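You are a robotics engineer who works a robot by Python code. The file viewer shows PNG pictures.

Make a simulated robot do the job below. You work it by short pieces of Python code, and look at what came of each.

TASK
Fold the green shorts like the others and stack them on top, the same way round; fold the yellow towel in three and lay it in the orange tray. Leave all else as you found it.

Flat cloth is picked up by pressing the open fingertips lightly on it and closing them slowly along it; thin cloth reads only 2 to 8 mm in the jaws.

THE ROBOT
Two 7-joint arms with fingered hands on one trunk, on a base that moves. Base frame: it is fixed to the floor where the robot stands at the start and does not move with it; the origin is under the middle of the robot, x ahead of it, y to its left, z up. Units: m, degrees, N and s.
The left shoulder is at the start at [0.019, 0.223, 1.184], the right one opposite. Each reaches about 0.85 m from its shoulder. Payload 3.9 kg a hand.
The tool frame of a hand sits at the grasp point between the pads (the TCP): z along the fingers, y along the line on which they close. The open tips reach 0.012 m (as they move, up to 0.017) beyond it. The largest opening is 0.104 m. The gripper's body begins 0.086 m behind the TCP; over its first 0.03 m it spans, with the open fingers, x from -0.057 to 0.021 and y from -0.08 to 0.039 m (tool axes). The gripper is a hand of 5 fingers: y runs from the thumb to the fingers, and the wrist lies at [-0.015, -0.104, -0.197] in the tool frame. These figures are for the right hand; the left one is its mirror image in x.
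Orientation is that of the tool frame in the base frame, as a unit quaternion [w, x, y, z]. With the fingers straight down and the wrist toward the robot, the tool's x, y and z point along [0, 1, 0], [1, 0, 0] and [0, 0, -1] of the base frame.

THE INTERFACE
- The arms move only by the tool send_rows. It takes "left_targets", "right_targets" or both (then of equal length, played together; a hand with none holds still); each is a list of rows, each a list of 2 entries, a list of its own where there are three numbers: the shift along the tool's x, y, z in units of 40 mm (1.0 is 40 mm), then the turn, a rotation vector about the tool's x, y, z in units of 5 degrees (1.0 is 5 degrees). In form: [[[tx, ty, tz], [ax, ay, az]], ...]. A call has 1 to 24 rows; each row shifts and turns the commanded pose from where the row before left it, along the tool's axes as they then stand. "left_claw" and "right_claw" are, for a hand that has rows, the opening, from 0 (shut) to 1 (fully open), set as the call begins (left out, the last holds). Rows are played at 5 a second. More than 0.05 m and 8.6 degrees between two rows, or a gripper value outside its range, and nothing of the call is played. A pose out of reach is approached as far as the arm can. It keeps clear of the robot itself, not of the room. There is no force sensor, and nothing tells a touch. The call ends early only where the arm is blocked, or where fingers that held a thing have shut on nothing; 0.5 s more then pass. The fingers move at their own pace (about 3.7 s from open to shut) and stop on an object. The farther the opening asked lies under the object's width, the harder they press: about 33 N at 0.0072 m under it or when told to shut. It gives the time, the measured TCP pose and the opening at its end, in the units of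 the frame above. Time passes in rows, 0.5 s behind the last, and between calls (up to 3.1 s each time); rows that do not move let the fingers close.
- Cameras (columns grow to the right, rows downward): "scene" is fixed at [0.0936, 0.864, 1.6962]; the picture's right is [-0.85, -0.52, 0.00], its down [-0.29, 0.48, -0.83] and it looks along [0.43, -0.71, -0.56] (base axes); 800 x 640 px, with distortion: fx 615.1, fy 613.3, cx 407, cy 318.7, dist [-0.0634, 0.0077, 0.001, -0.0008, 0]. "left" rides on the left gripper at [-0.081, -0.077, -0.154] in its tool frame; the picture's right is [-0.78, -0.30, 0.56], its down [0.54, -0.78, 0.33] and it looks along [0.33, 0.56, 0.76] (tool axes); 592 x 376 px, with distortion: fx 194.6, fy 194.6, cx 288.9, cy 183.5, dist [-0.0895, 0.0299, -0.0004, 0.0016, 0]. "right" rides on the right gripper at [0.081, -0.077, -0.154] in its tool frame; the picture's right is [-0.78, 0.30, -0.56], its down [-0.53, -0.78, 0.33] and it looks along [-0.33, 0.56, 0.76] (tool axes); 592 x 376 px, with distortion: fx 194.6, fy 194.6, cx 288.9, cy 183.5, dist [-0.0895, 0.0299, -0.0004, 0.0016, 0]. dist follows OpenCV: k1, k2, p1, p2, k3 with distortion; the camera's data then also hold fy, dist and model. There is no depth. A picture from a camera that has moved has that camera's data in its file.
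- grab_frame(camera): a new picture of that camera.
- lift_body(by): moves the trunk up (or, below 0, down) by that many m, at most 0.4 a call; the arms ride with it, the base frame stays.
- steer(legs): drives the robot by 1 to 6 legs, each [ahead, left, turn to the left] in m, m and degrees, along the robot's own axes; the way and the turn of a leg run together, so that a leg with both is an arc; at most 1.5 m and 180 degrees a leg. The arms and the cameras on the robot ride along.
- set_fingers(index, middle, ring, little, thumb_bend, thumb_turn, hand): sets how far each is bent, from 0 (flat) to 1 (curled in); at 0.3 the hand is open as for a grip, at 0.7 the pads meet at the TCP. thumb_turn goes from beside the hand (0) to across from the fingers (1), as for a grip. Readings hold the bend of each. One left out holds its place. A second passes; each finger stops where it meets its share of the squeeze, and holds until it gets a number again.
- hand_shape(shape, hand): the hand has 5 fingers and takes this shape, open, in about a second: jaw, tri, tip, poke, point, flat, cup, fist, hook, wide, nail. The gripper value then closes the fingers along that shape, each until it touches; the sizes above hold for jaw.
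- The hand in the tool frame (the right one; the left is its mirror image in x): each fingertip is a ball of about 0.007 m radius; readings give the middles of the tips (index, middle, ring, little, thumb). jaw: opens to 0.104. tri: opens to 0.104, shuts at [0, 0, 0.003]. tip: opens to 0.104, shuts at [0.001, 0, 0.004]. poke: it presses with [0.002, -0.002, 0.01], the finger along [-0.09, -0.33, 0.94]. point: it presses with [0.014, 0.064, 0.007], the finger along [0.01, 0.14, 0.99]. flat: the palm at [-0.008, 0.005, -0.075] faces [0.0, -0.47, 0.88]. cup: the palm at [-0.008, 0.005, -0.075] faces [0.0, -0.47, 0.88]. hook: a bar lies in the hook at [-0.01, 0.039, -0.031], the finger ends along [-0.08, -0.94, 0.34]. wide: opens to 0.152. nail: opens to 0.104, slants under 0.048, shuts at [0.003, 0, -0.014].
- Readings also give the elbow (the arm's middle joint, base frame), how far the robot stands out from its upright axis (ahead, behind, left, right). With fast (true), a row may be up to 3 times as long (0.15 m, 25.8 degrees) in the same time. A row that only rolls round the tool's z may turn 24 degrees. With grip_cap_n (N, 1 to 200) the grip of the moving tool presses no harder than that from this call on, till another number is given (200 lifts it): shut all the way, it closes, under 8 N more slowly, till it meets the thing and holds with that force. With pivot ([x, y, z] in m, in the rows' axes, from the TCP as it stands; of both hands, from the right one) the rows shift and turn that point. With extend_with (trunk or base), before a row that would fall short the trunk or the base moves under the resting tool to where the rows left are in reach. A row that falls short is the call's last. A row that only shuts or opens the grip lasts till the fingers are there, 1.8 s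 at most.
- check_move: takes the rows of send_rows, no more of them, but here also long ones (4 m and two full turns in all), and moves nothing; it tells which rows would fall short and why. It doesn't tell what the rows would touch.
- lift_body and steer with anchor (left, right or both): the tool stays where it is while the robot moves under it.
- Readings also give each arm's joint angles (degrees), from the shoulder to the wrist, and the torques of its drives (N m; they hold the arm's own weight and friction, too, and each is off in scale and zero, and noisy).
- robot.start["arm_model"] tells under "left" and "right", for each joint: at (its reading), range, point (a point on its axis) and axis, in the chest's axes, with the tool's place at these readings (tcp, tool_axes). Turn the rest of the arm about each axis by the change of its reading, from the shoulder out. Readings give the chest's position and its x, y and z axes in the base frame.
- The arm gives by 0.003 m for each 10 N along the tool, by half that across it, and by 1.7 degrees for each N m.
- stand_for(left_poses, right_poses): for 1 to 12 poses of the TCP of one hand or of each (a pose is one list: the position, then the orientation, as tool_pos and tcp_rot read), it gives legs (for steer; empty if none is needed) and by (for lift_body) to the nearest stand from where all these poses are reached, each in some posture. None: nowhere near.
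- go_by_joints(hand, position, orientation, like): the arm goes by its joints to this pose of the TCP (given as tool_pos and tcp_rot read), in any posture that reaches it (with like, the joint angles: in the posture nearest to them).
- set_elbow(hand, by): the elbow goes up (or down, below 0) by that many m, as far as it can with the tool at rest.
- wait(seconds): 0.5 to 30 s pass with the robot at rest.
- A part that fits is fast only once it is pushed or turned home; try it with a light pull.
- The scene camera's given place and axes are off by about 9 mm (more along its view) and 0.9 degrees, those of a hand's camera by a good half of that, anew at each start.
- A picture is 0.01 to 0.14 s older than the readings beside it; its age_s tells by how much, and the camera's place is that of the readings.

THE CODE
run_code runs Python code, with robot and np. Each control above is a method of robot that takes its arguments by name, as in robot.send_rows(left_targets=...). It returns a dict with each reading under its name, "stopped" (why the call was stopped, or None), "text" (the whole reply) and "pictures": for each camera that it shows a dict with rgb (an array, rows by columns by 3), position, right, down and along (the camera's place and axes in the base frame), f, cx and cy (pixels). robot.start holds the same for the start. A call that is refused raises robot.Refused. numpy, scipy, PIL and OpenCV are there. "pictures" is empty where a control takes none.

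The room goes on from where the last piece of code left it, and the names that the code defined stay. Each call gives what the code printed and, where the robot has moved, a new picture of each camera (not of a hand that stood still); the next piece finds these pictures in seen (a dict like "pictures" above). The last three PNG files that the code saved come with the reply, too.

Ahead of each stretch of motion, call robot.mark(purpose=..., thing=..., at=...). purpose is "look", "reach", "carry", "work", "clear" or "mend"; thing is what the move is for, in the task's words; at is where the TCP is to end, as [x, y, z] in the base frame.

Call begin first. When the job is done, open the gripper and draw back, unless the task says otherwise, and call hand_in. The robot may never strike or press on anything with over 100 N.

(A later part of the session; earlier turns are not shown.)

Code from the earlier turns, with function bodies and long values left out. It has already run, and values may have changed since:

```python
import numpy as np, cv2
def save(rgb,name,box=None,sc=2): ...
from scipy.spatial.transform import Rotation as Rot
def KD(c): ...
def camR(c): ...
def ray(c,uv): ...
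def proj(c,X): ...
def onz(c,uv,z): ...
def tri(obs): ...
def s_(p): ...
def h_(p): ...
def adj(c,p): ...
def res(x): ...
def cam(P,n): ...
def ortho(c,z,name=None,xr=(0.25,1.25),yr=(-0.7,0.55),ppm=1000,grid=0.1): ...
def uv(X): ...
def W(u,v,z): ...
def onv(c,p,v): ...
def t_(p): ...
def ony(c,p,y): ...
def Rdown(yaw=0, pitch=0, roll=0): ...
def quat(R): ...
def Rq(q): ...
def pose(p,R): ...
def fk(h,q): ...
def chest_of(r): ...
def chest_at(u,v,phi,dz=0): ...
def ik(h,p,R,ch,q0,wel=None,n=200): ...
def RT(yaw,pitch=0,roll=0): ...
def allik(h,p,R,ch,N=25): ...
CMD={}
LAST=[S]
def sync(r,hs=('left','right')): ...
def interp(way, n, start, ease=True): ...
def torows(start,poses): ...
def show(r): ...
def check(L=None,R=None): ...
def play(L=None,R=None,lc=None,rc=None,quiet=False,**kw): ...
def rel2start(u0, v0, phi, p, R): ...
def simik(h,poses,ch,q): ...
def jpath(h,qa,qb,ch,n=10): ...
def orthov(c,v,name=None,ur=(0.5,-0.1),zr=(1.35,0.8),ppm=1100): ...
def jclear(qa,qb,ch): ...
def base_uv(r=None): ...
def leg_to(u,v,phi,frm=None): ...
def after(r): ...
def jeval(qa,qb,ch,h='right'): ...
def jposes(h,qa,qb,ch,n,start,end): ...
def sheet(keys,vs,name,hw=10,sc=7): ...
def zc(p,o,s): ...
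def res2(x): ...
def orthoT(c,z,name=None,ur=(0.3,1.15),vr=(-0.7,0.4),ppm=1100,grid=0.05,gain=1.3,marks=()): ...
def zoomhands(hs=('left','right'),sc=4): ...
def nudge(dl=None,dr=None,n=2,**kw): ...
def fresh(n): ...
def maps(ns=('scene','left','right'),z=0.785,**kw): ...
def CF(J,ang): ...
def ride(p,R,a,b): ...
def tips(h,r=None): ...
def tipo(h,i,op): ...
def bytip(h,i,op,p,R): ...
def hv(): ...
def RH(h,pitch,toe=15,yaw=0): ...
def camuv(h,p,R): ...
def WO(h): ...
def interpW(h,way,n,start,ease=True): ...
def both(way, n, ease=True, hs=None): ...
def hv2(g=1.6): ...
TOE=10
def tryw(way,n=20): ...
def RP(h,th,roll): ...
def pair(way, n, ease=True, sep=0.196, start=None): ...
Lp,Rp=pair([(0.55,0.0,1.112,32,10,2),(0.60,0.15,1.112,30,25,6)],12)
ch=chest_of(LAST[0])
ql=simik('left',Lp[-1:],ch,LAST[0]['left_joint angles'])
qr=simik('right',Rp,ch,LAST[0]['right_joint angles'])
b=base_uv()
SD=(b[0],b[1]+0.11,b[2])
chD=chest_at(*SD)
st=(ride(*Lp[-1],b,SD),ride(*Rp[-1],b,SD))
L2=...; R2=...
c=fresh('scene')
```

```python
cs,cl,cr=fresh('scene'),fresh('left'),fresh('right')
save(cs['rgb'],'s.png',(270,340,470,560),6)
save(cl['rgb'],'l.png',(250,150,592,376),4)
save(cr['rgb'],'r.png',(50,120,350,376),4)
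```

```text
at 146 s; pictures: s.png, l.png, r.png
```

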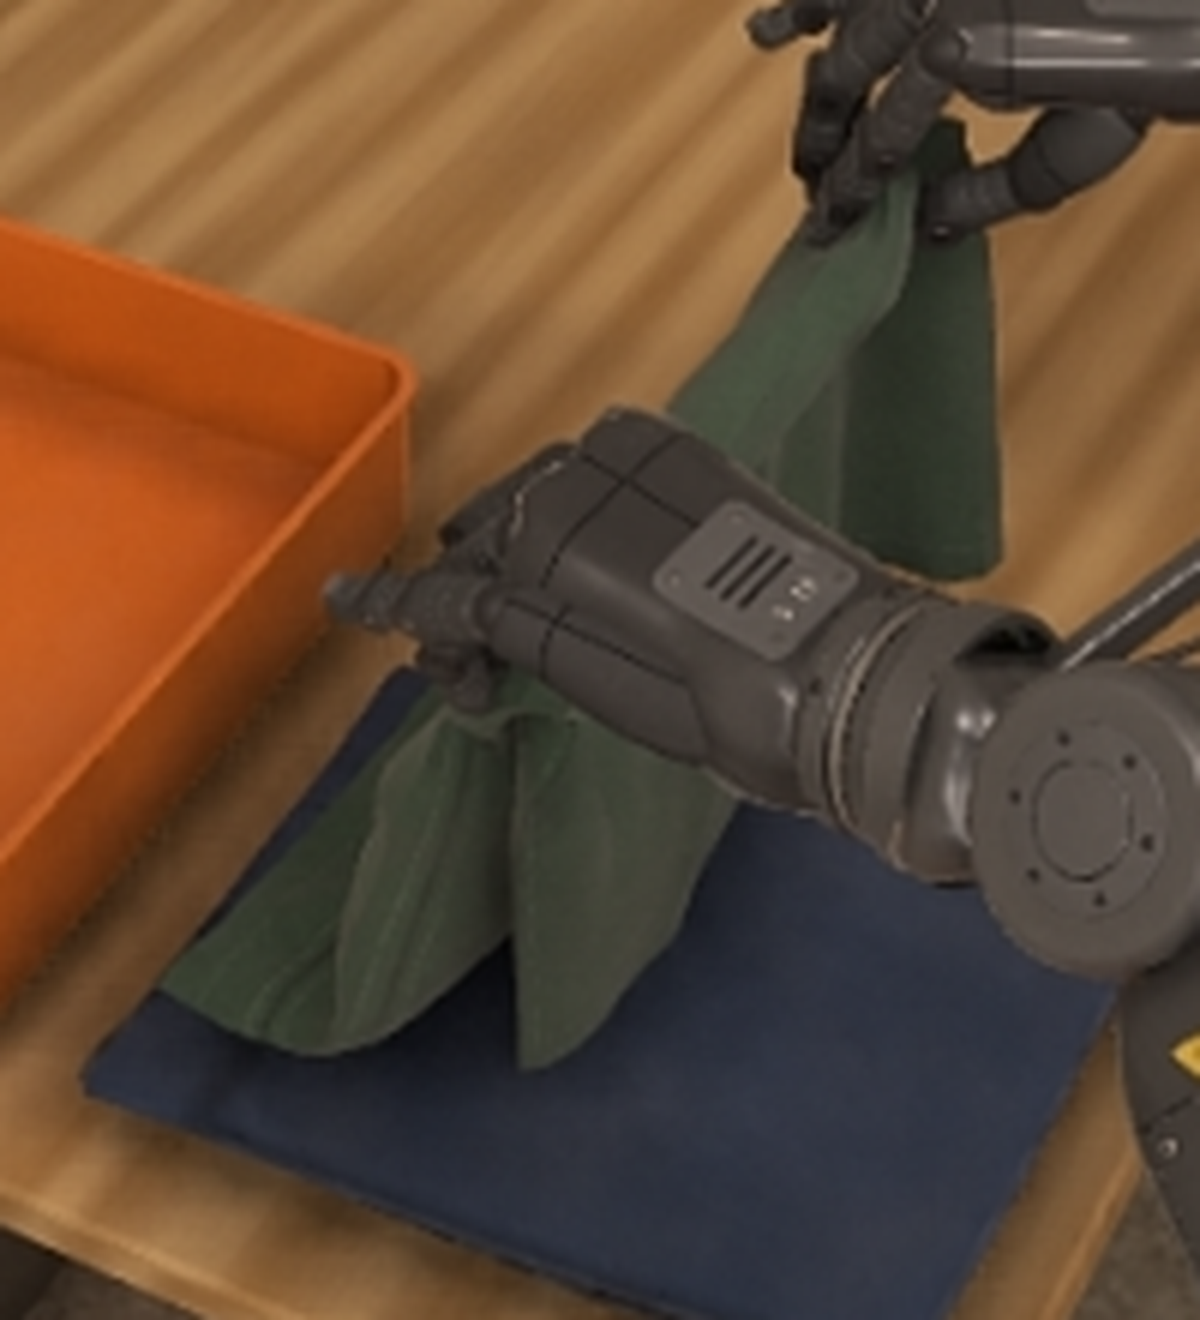

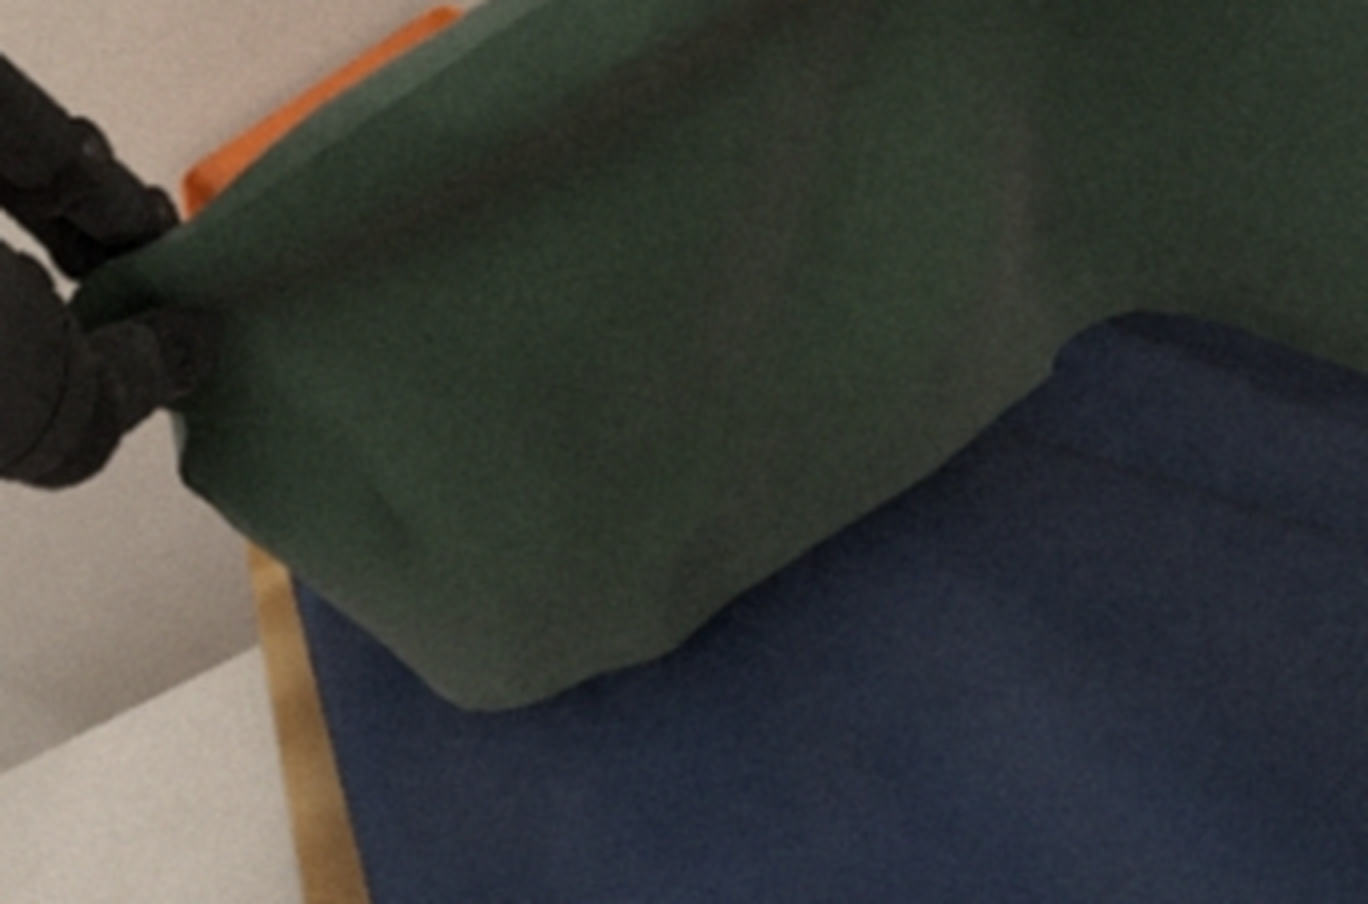

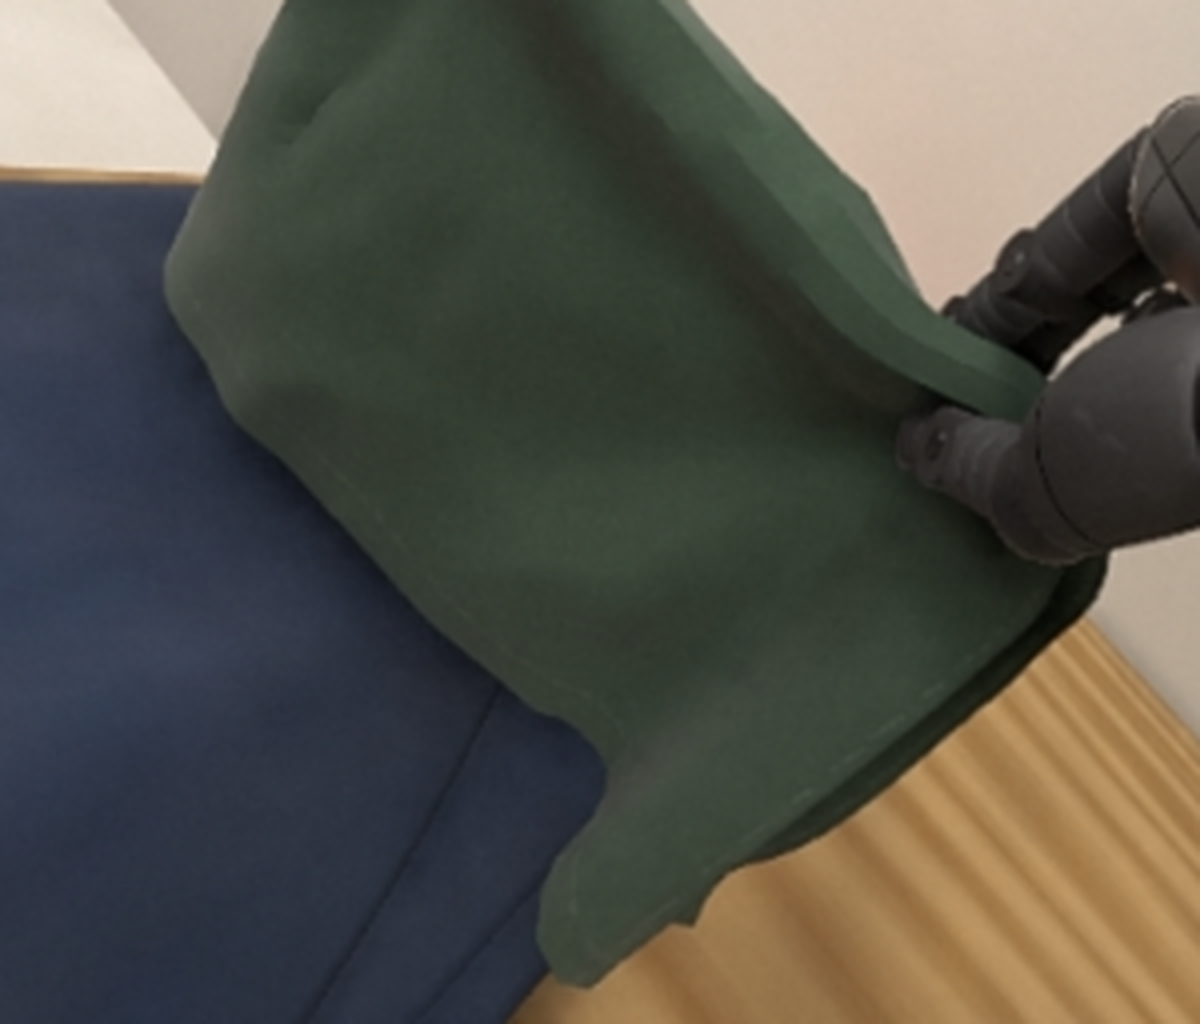

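```python
def S6(x,y): return (270+x/6,340+y/6)
def L4(x,y): return (250+x/4,150+y/4)
def R4(x,y): return (50+x/4,120+y/4)
X,e=tri([(cs,S6(528,1070)),(cl,L4(475,710)),(cr,R4(165,280))]); print('hem left',uv(X),e)
X,e=tri([(cl,L4(670,652)),(cr,R4(240,420))]); print('hem notch',uv(X),e)
X,e=tri([(cl,L4(1052,370)),(cr,R4(540,712))]); print('hem r',uv(X),e)
X,e=tri([(cs,S6(995,575)),(cr,R4(580,985))]); print('hem right corner',uv(X),e)
print('waist L',uv(onz(cs,S6(160,985),0.812)),'blue corner',uv(onz(cs,S6(85,1085),0.803)), 'bulge',uv(onz(cs,S6(330,1055),0.815)))
```

```text
hem left [0.5821 0.2702 0.8114] [0.001, 0.0023, 0.0013]
hem notch [0.5708 0.2097 0.8133] [0.0026, 0.0026]
hem r [0.5818 0.0777 0.8244] [0.0014, 0.0014]
hem right corner [0.5466 0.0177 0.8108] [0.0055, 0.0055]
waist L [0.6994 0.29   0.812 ] blue corner [0.7037 0.3252 0.803 ] bulge [0.6373 0.2921 0.815 ]
at 146 s; pictures: none, as the robot has not moved
```

```python
L2,R2=pair([(0.60,0.274,1.03,40,25,6),(0.66,0.284,1.04,41,25,6),(0.664,0.284,1.012,42,25,6),(0.65,0.284,0.992,44,25,6),(0.61,0.283,0.972,46,25,6)],13)
if check(L2,R2):
    r=play(L2,R2)
    cs,cl,cr=fresh('scene'),fresh('left'),fresh('right')
    save(cs['rgb'],'s.png',(250,320,470,560),5)
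    maps(('left','right'),z=0.812,ur=(0.45,0.8),vr=(-0.1,0.42),ppm=1600)
```

```text
every row is in reach
t 148.8 base [-0.0132, 0.0545, -1.5] chest [-0.0341, 0.0595, 1.1855]
left uvz [0.6096, 0.2813, 0.9724] err mm [-0.2, -1.7, 0.4] [0.3, 0.0, -0.1] open 0.0 elbow [0.145 0.475 0.945] 
   q [14.7, 40.8, -11.7, 109.8, 7.2, -31.7, 37.9] tq [10.49, 8.48, 6.08, 4.93, -0.22, 0.73, -0.3]
right uvz [0.6096, 0.0857, 0.9719] err mm [-0.3, -1.3, -0.1] [0.1, 0.1, -0.1] open 0.0 elbow [ 0.209  -0.2122  0.954 ] 
   q [44.8, 5.5, -51.8, 86.9, -7.0, -35.5, 31.0] tq [17.92, -3.75, 4.44, 5.37, -0.52, 0.76, -0.02]
at 149 s; pictures: scene, right, left, s.png, m_left.png, m_right.png
```

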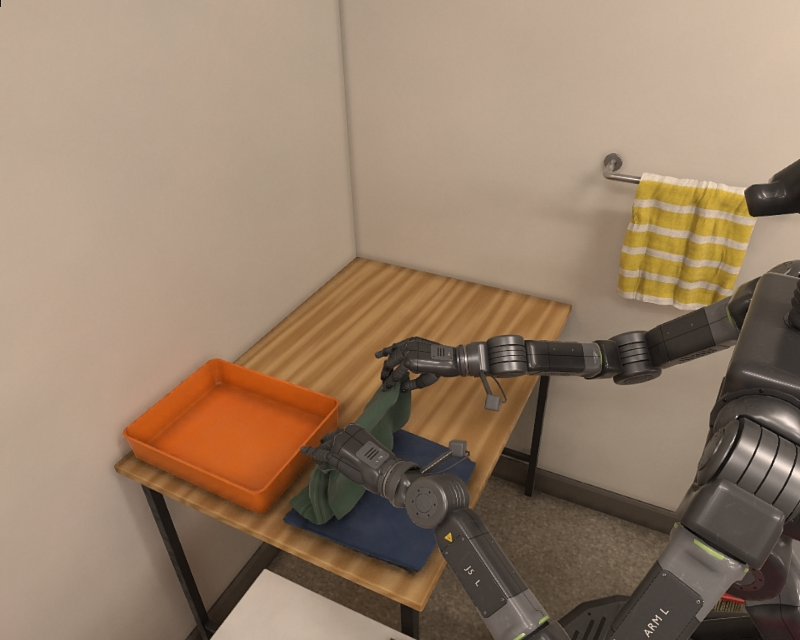

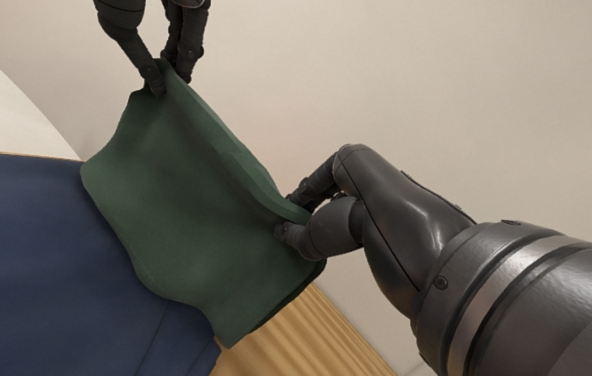

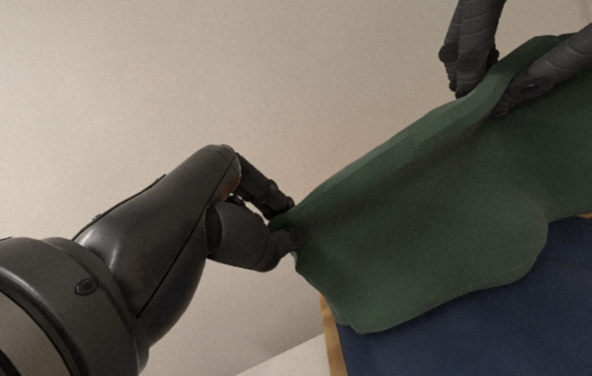

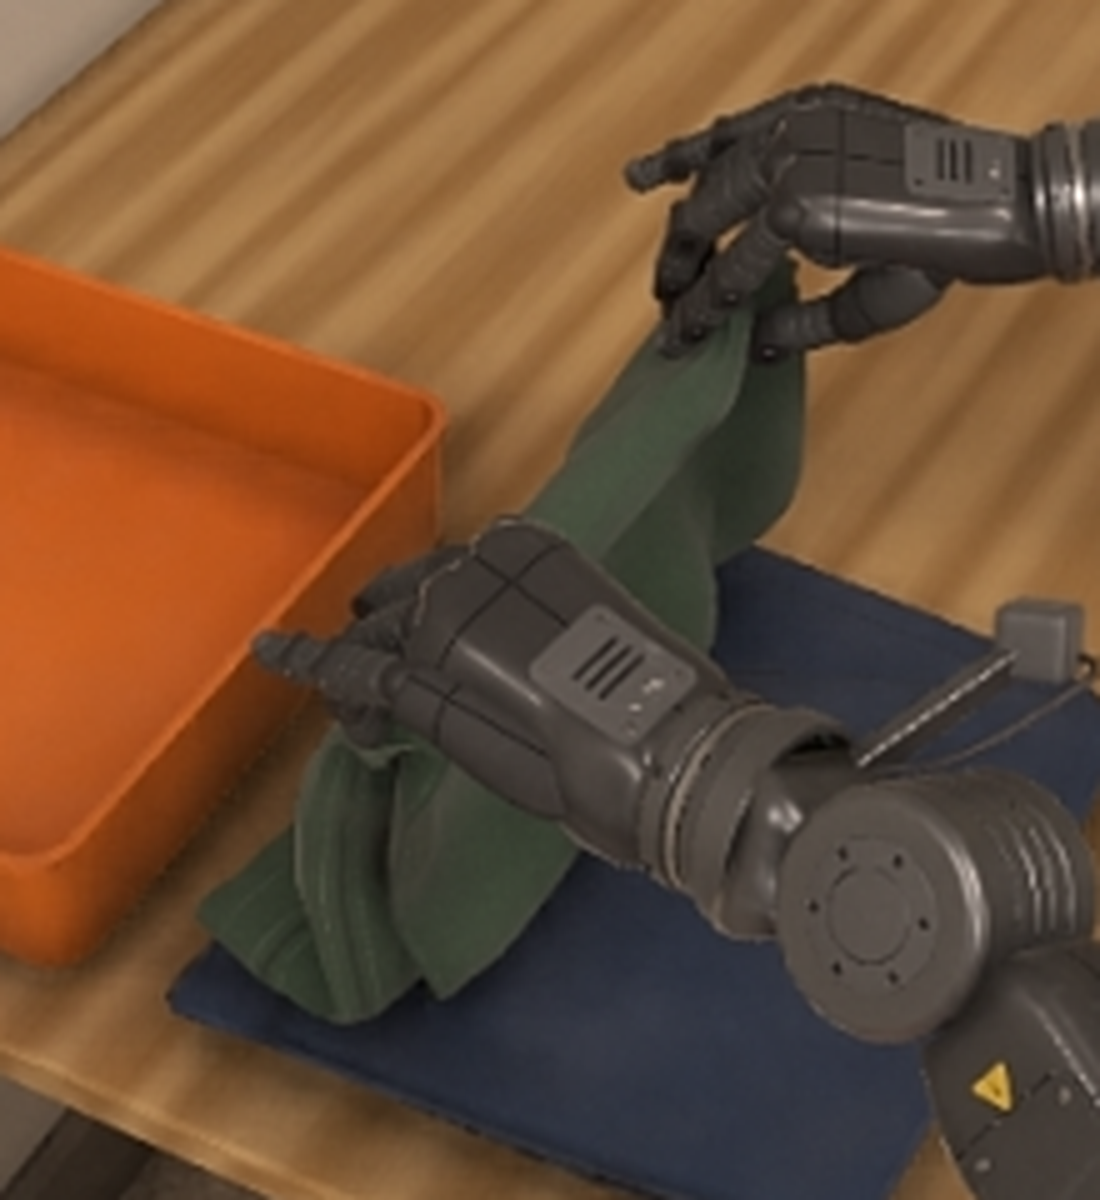

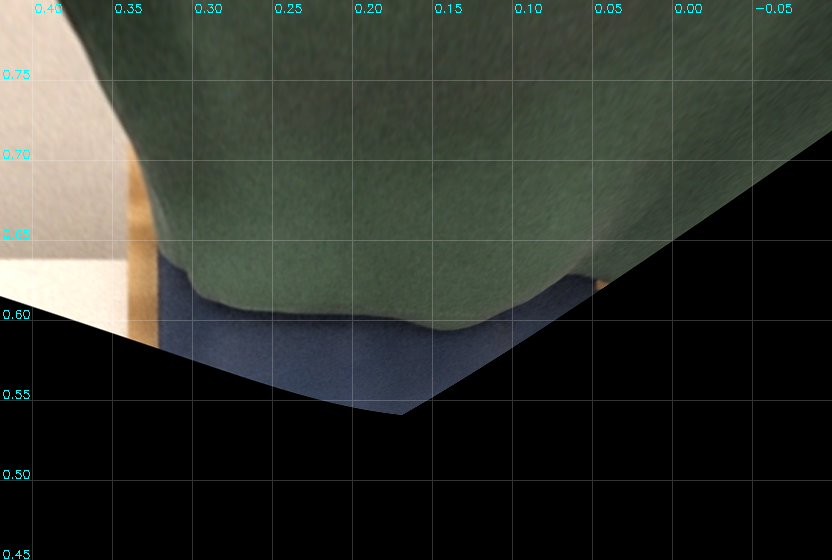

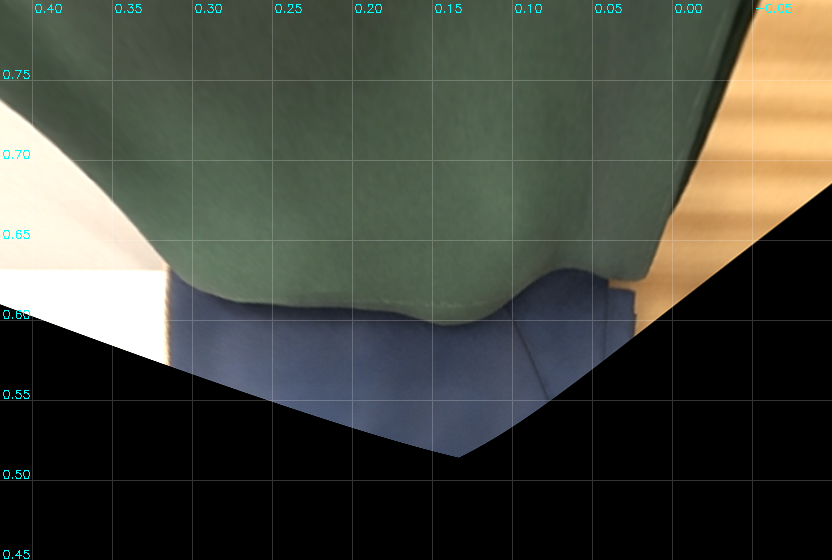

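```python
L2,R2=pair([(0.575,0.283,0.990,46,25,6),(0.54,0.283,0.979,48,25,6),(0.503,0.282,0.95,50,23,6),(0.474,0.282,0.905,54,20,4),(0.459,0.281,0.865,57,16,3),(0.456,0.281,0.834,60,12,2)],16)
if check(L2,R2):
    r=play(L2,R2)
    cs,cl,cr=fresh('scene'),fresh('left'),fresh('right')
    save(cs['rgb'],'s.png',(250,360,520,620),5)
    maps(('left','right'),z=0.82,ur=(0.38,0.8),vr=(-0.1,0.42),ppm=1600)
```

```text
every row is in reach
t 153.3 base [-0.0132, 0.0545, -1.5] chest [-0.0369, 0.0586, 1.1851]
left uvz [0.4538, 0.2802, 0.8361] err mm [-2.1, -1.0, 2.1] [0.1, -0.0, -0.2] open 0.0 elbow [-0.0623  0.3469  0.881 ] 
   q [-22.0, 9.2, 8.1, 109.0, -17.7, 12.8, 32.7] tq [1.62, 3.58, 1.53, 6.13, 0.37, 0.41, -0.29]
right uvz [0.4539, 0.0841, 0.8357] err mm [-2.0, -1.1, 1.7] [-0.1, -0.3, -0.0] open 0.0 elbow [ 0.0821 -0.2405  0.882 ] 
   q [20.8, 14.0, -69.8, 92.2, -81.8, -45.3, 97.3] tq [9.55, -2.67, 3.2, 4.99, -0.45, -0.46, -0.04]
at 154 s; pictures: scene, right, left, s.png, m_left.png, m_right.png
```

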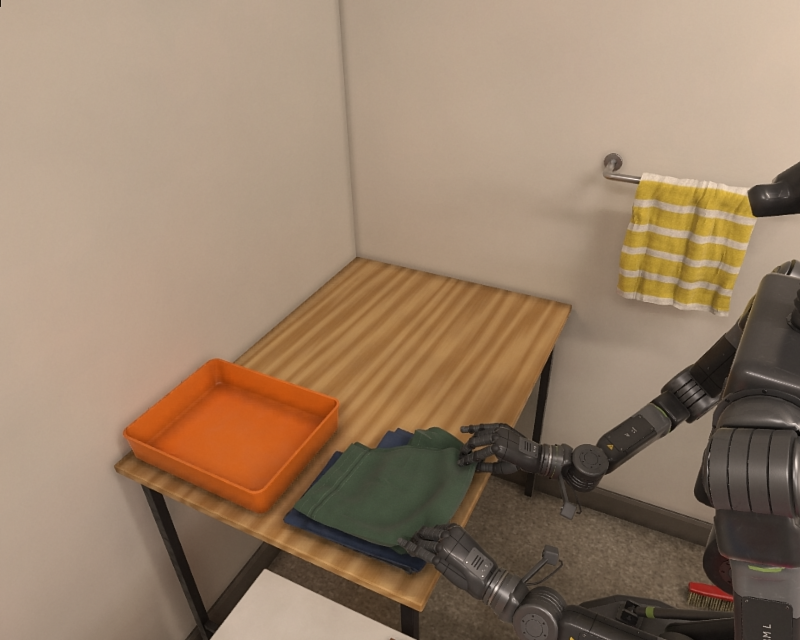

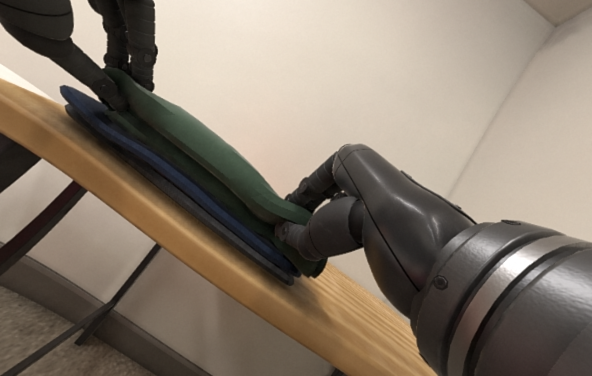

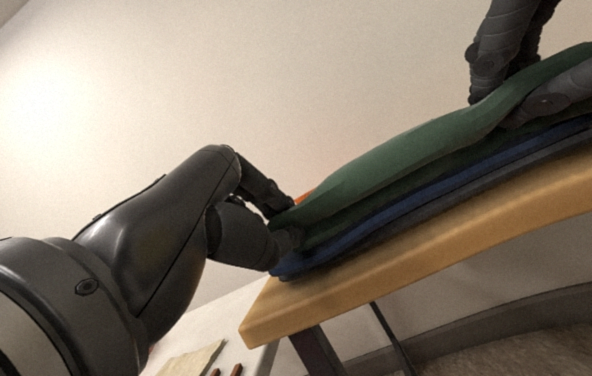

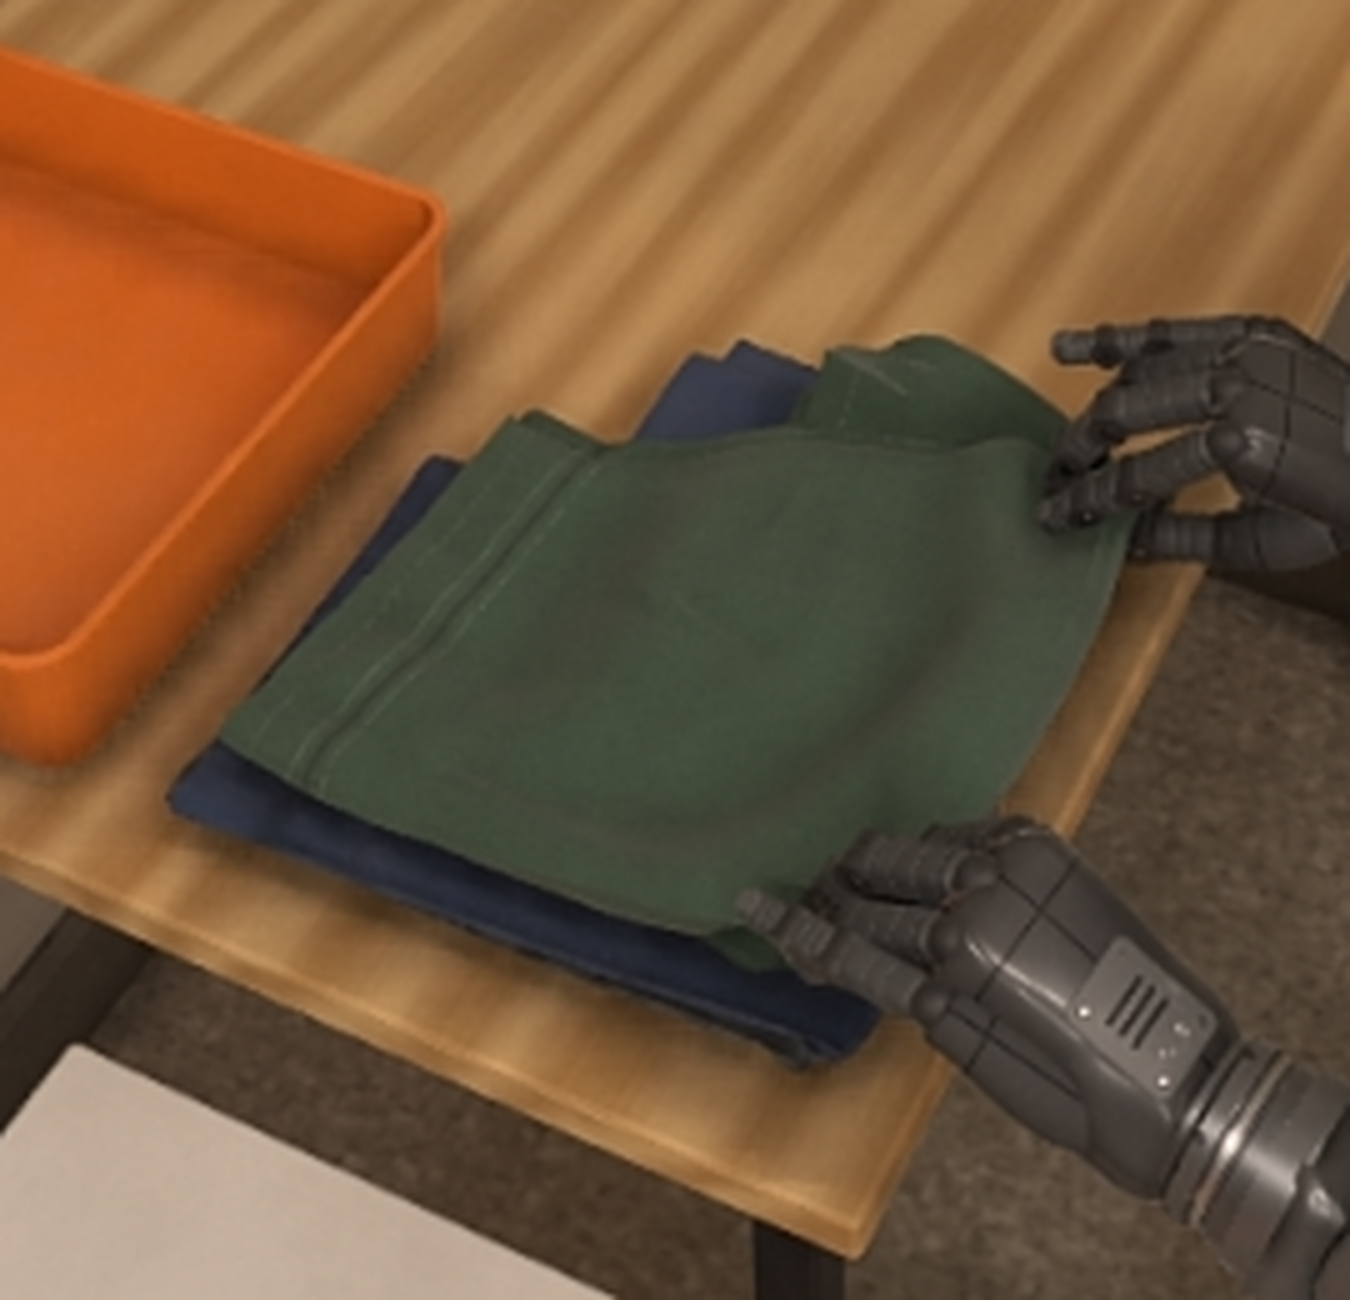

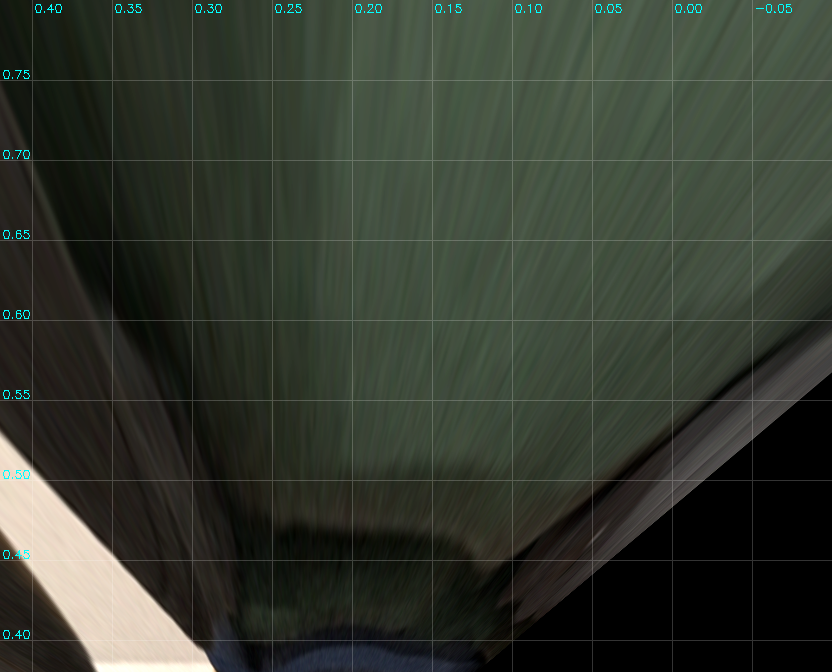

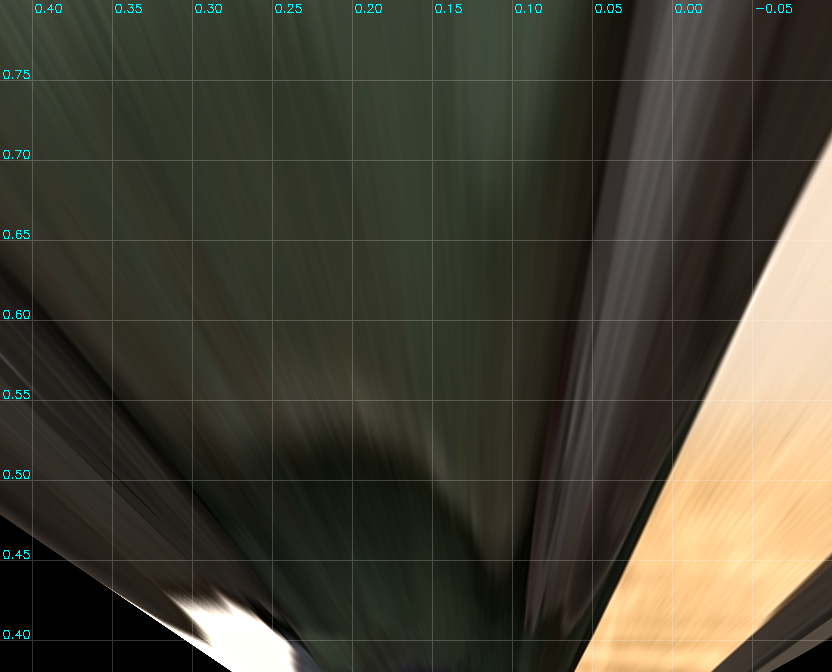

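```python
orthoT(cs,0.82,'m.png',ur=(0.36,0.8),vr=(-0.08,0.42),ppm=2000)
save(cl['rgb'],'l.png',(230,60,592,330),3.5)
save(cr['rgb'],'r.png',(30,30,360,320),3.5)
print(tips('left')); print(tips('right'))
```

```text
[[0.4587 0.2715 0.838 ]
 [0.461  0.2884 0.8358]
 [0.4584 0.3074 0.8341]
 [0.4704 0.3227 0.8743]
 [0.4489 0.2787 0.8242]]
[[0.4588 0.0922 0.8376]
 [0.4619 0.0751 0.8371]
 [0.458  0.0571 0.8365]
 [0.4736 0.0486 0.8815]
 [0.4501 0.0837 0.8226]]
at 154 s; pictures: m.png, l.png, r.png
```

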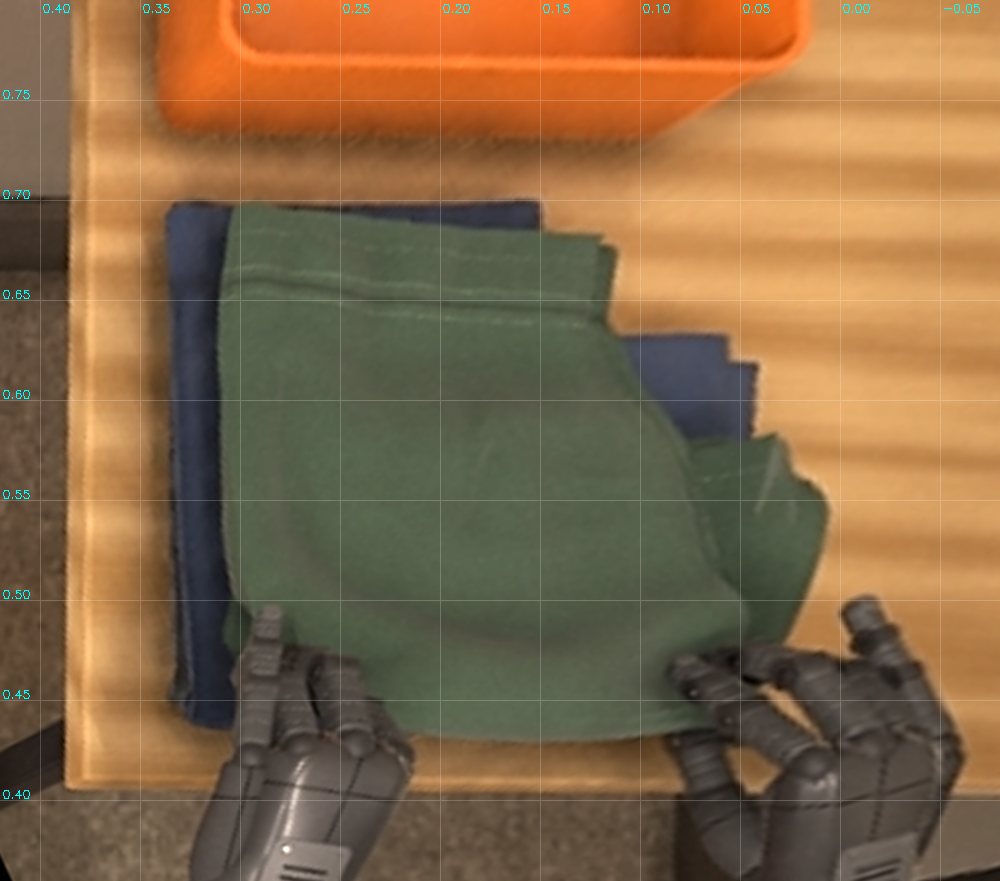

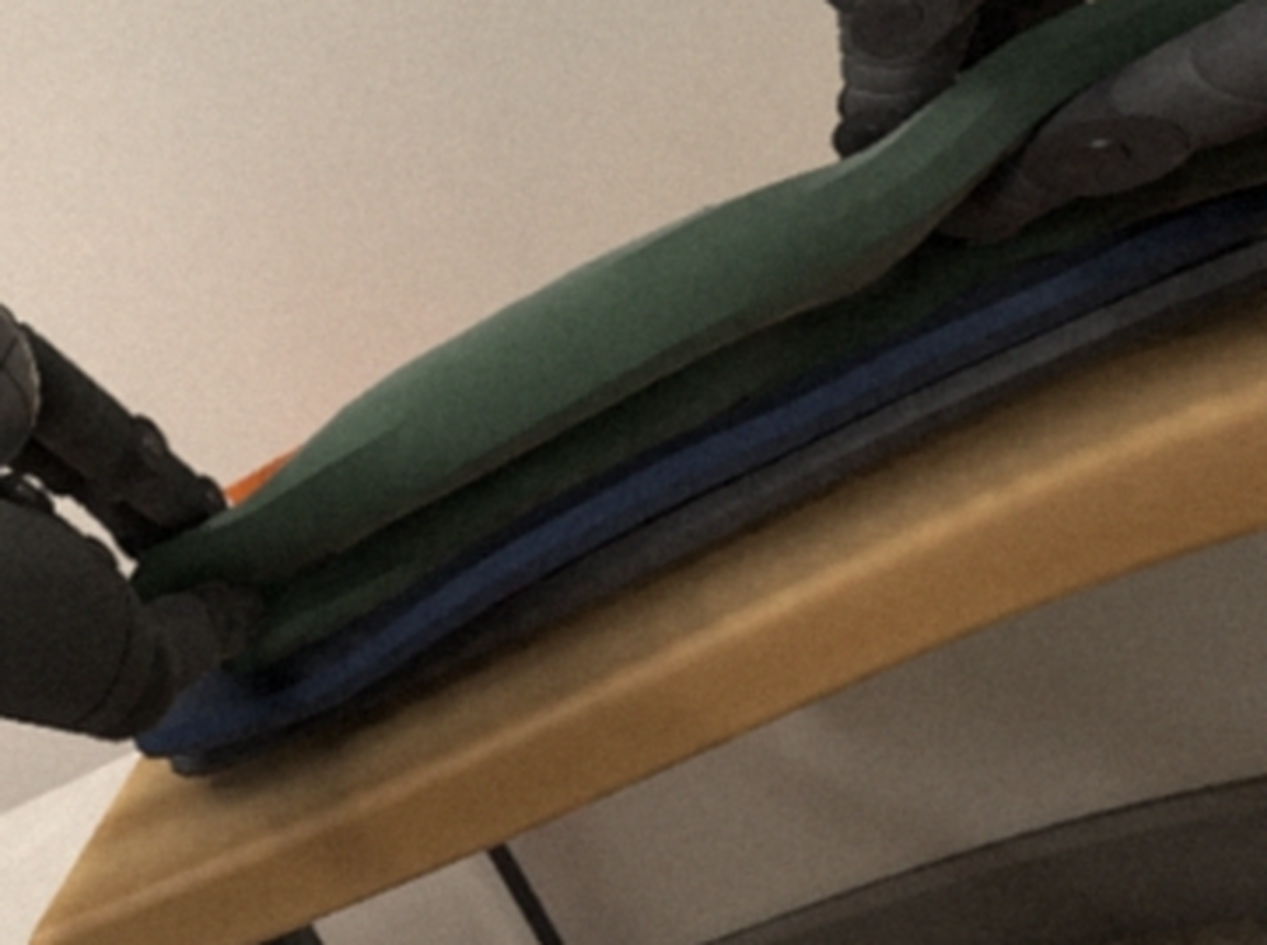

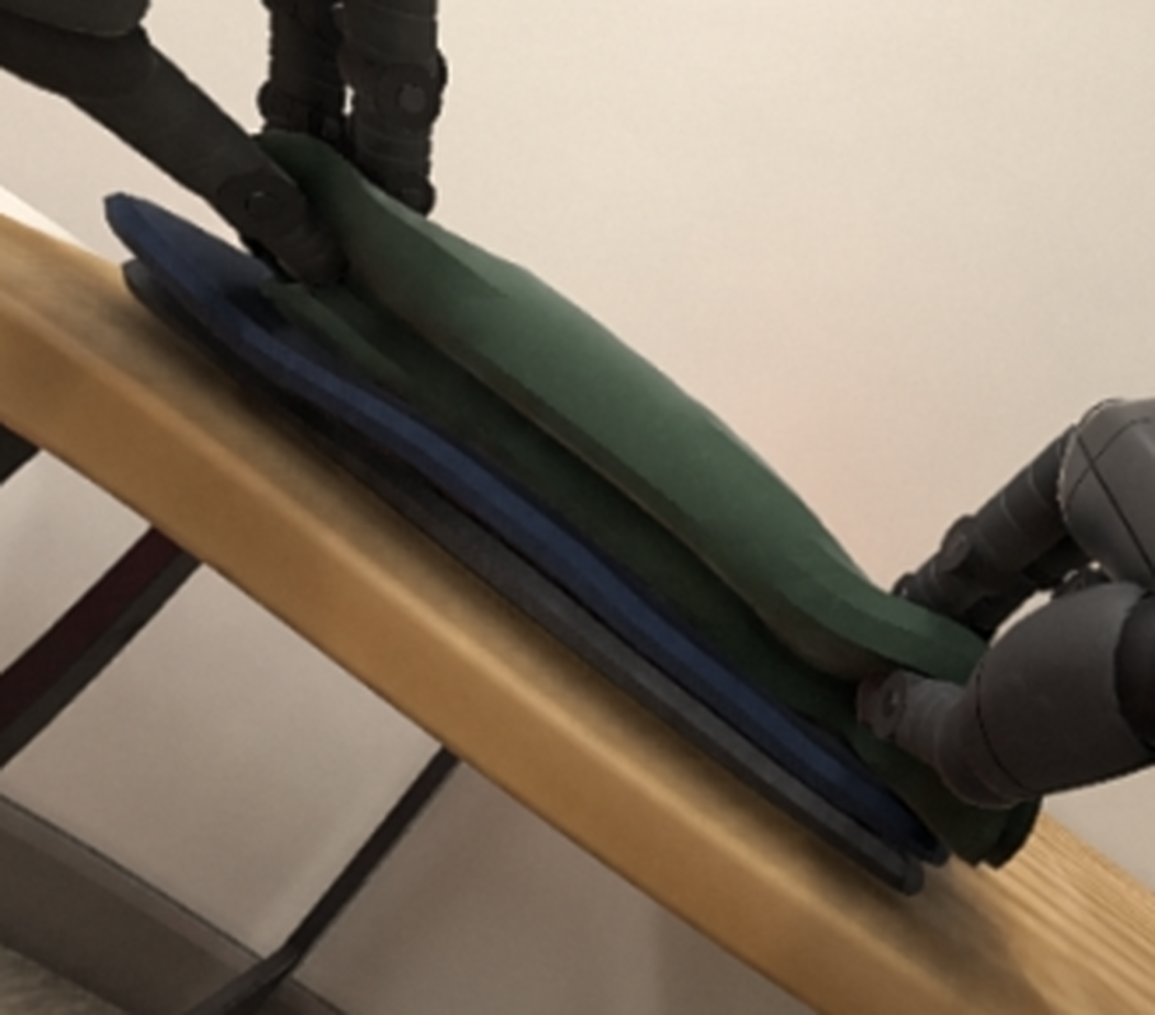

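```python
La=interp([(CMD['left'][0]+W(0.003,0.002,0.005),CMD['left'][1])],4,CMD['left'],False)
Ra=interp([(CMD['right'][0]+W(0.003,0.002,0.006),CMD['right'][1])],4,CMD['right'],False)
Lb=interp([(La[-1][0]+W(-0.04,0.0,0.001),La[-1][1]),(La[-1][0]+W(-0.052,0.0,0.02),RP('left',54,2))],7,La[-1])
Rb=interp([(Ra[-1][0]+W(-0.04,0.0,0.001),Ra[-1][1]),(Ra[-1][0]+W(-0.052,-0.005,0.02),RP('right',54,12))],7,Ra[-1])
if check(La+Lb,Ra+Rb):
    robot.mark(purpose='clear',thing='green shorts',at=[float(x) for x in (Lb[-1][0]+Rb[-1][0])/2])
    r=play(La+Lb,Ra+Rb,0.3,0.3)
    cs,cl,cr=fresh('scene'),fresh('left'),fresh('right')
    save(cs['rgb'],'s.png',(250,360,520,620),5)
    orthoT(cs,0.815,'m.png',ur=(0.36,0.8),vr=(-0.08,0.42),ppm=2000)
```

```text
every row is in reach
t 157.1 base [-0.0132, 0.0545, -1.5] chest [-0.0365, 0.0587, 1.1851]
left uvz [0.4071, 0.2815, 0.8602] err mm [0.2, -1.5, 1.2] [0.4, -0.1, -0.3] open 0.032 elbow [-0.1077  0.3731  0.908 ] 
   q [-31.9, 12.8, 7.8, 122.9, -16.0, 1.9, 34.7] tq [-1.31, 3.57, 2.1, 7.5, 0.29, 1.0, -0.21]
right uvz [0.4077, 0.0808, 0.8594] err mm [0.9, -1.1, -0.6] [0.1, -0.2, -0.2] open 0.0325 elbow [ 0.0504 -0.2541  0.876 ] 
   q [15.4, 17.1, -68.2, 107.1, -67.9, -47.1, 79.6] tq [8.28, -4.41, 2.93, 6.44, -0.74, 0.1, -0.01]
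at 157 s; pictures: scene, right, left, s.png, m.png
```

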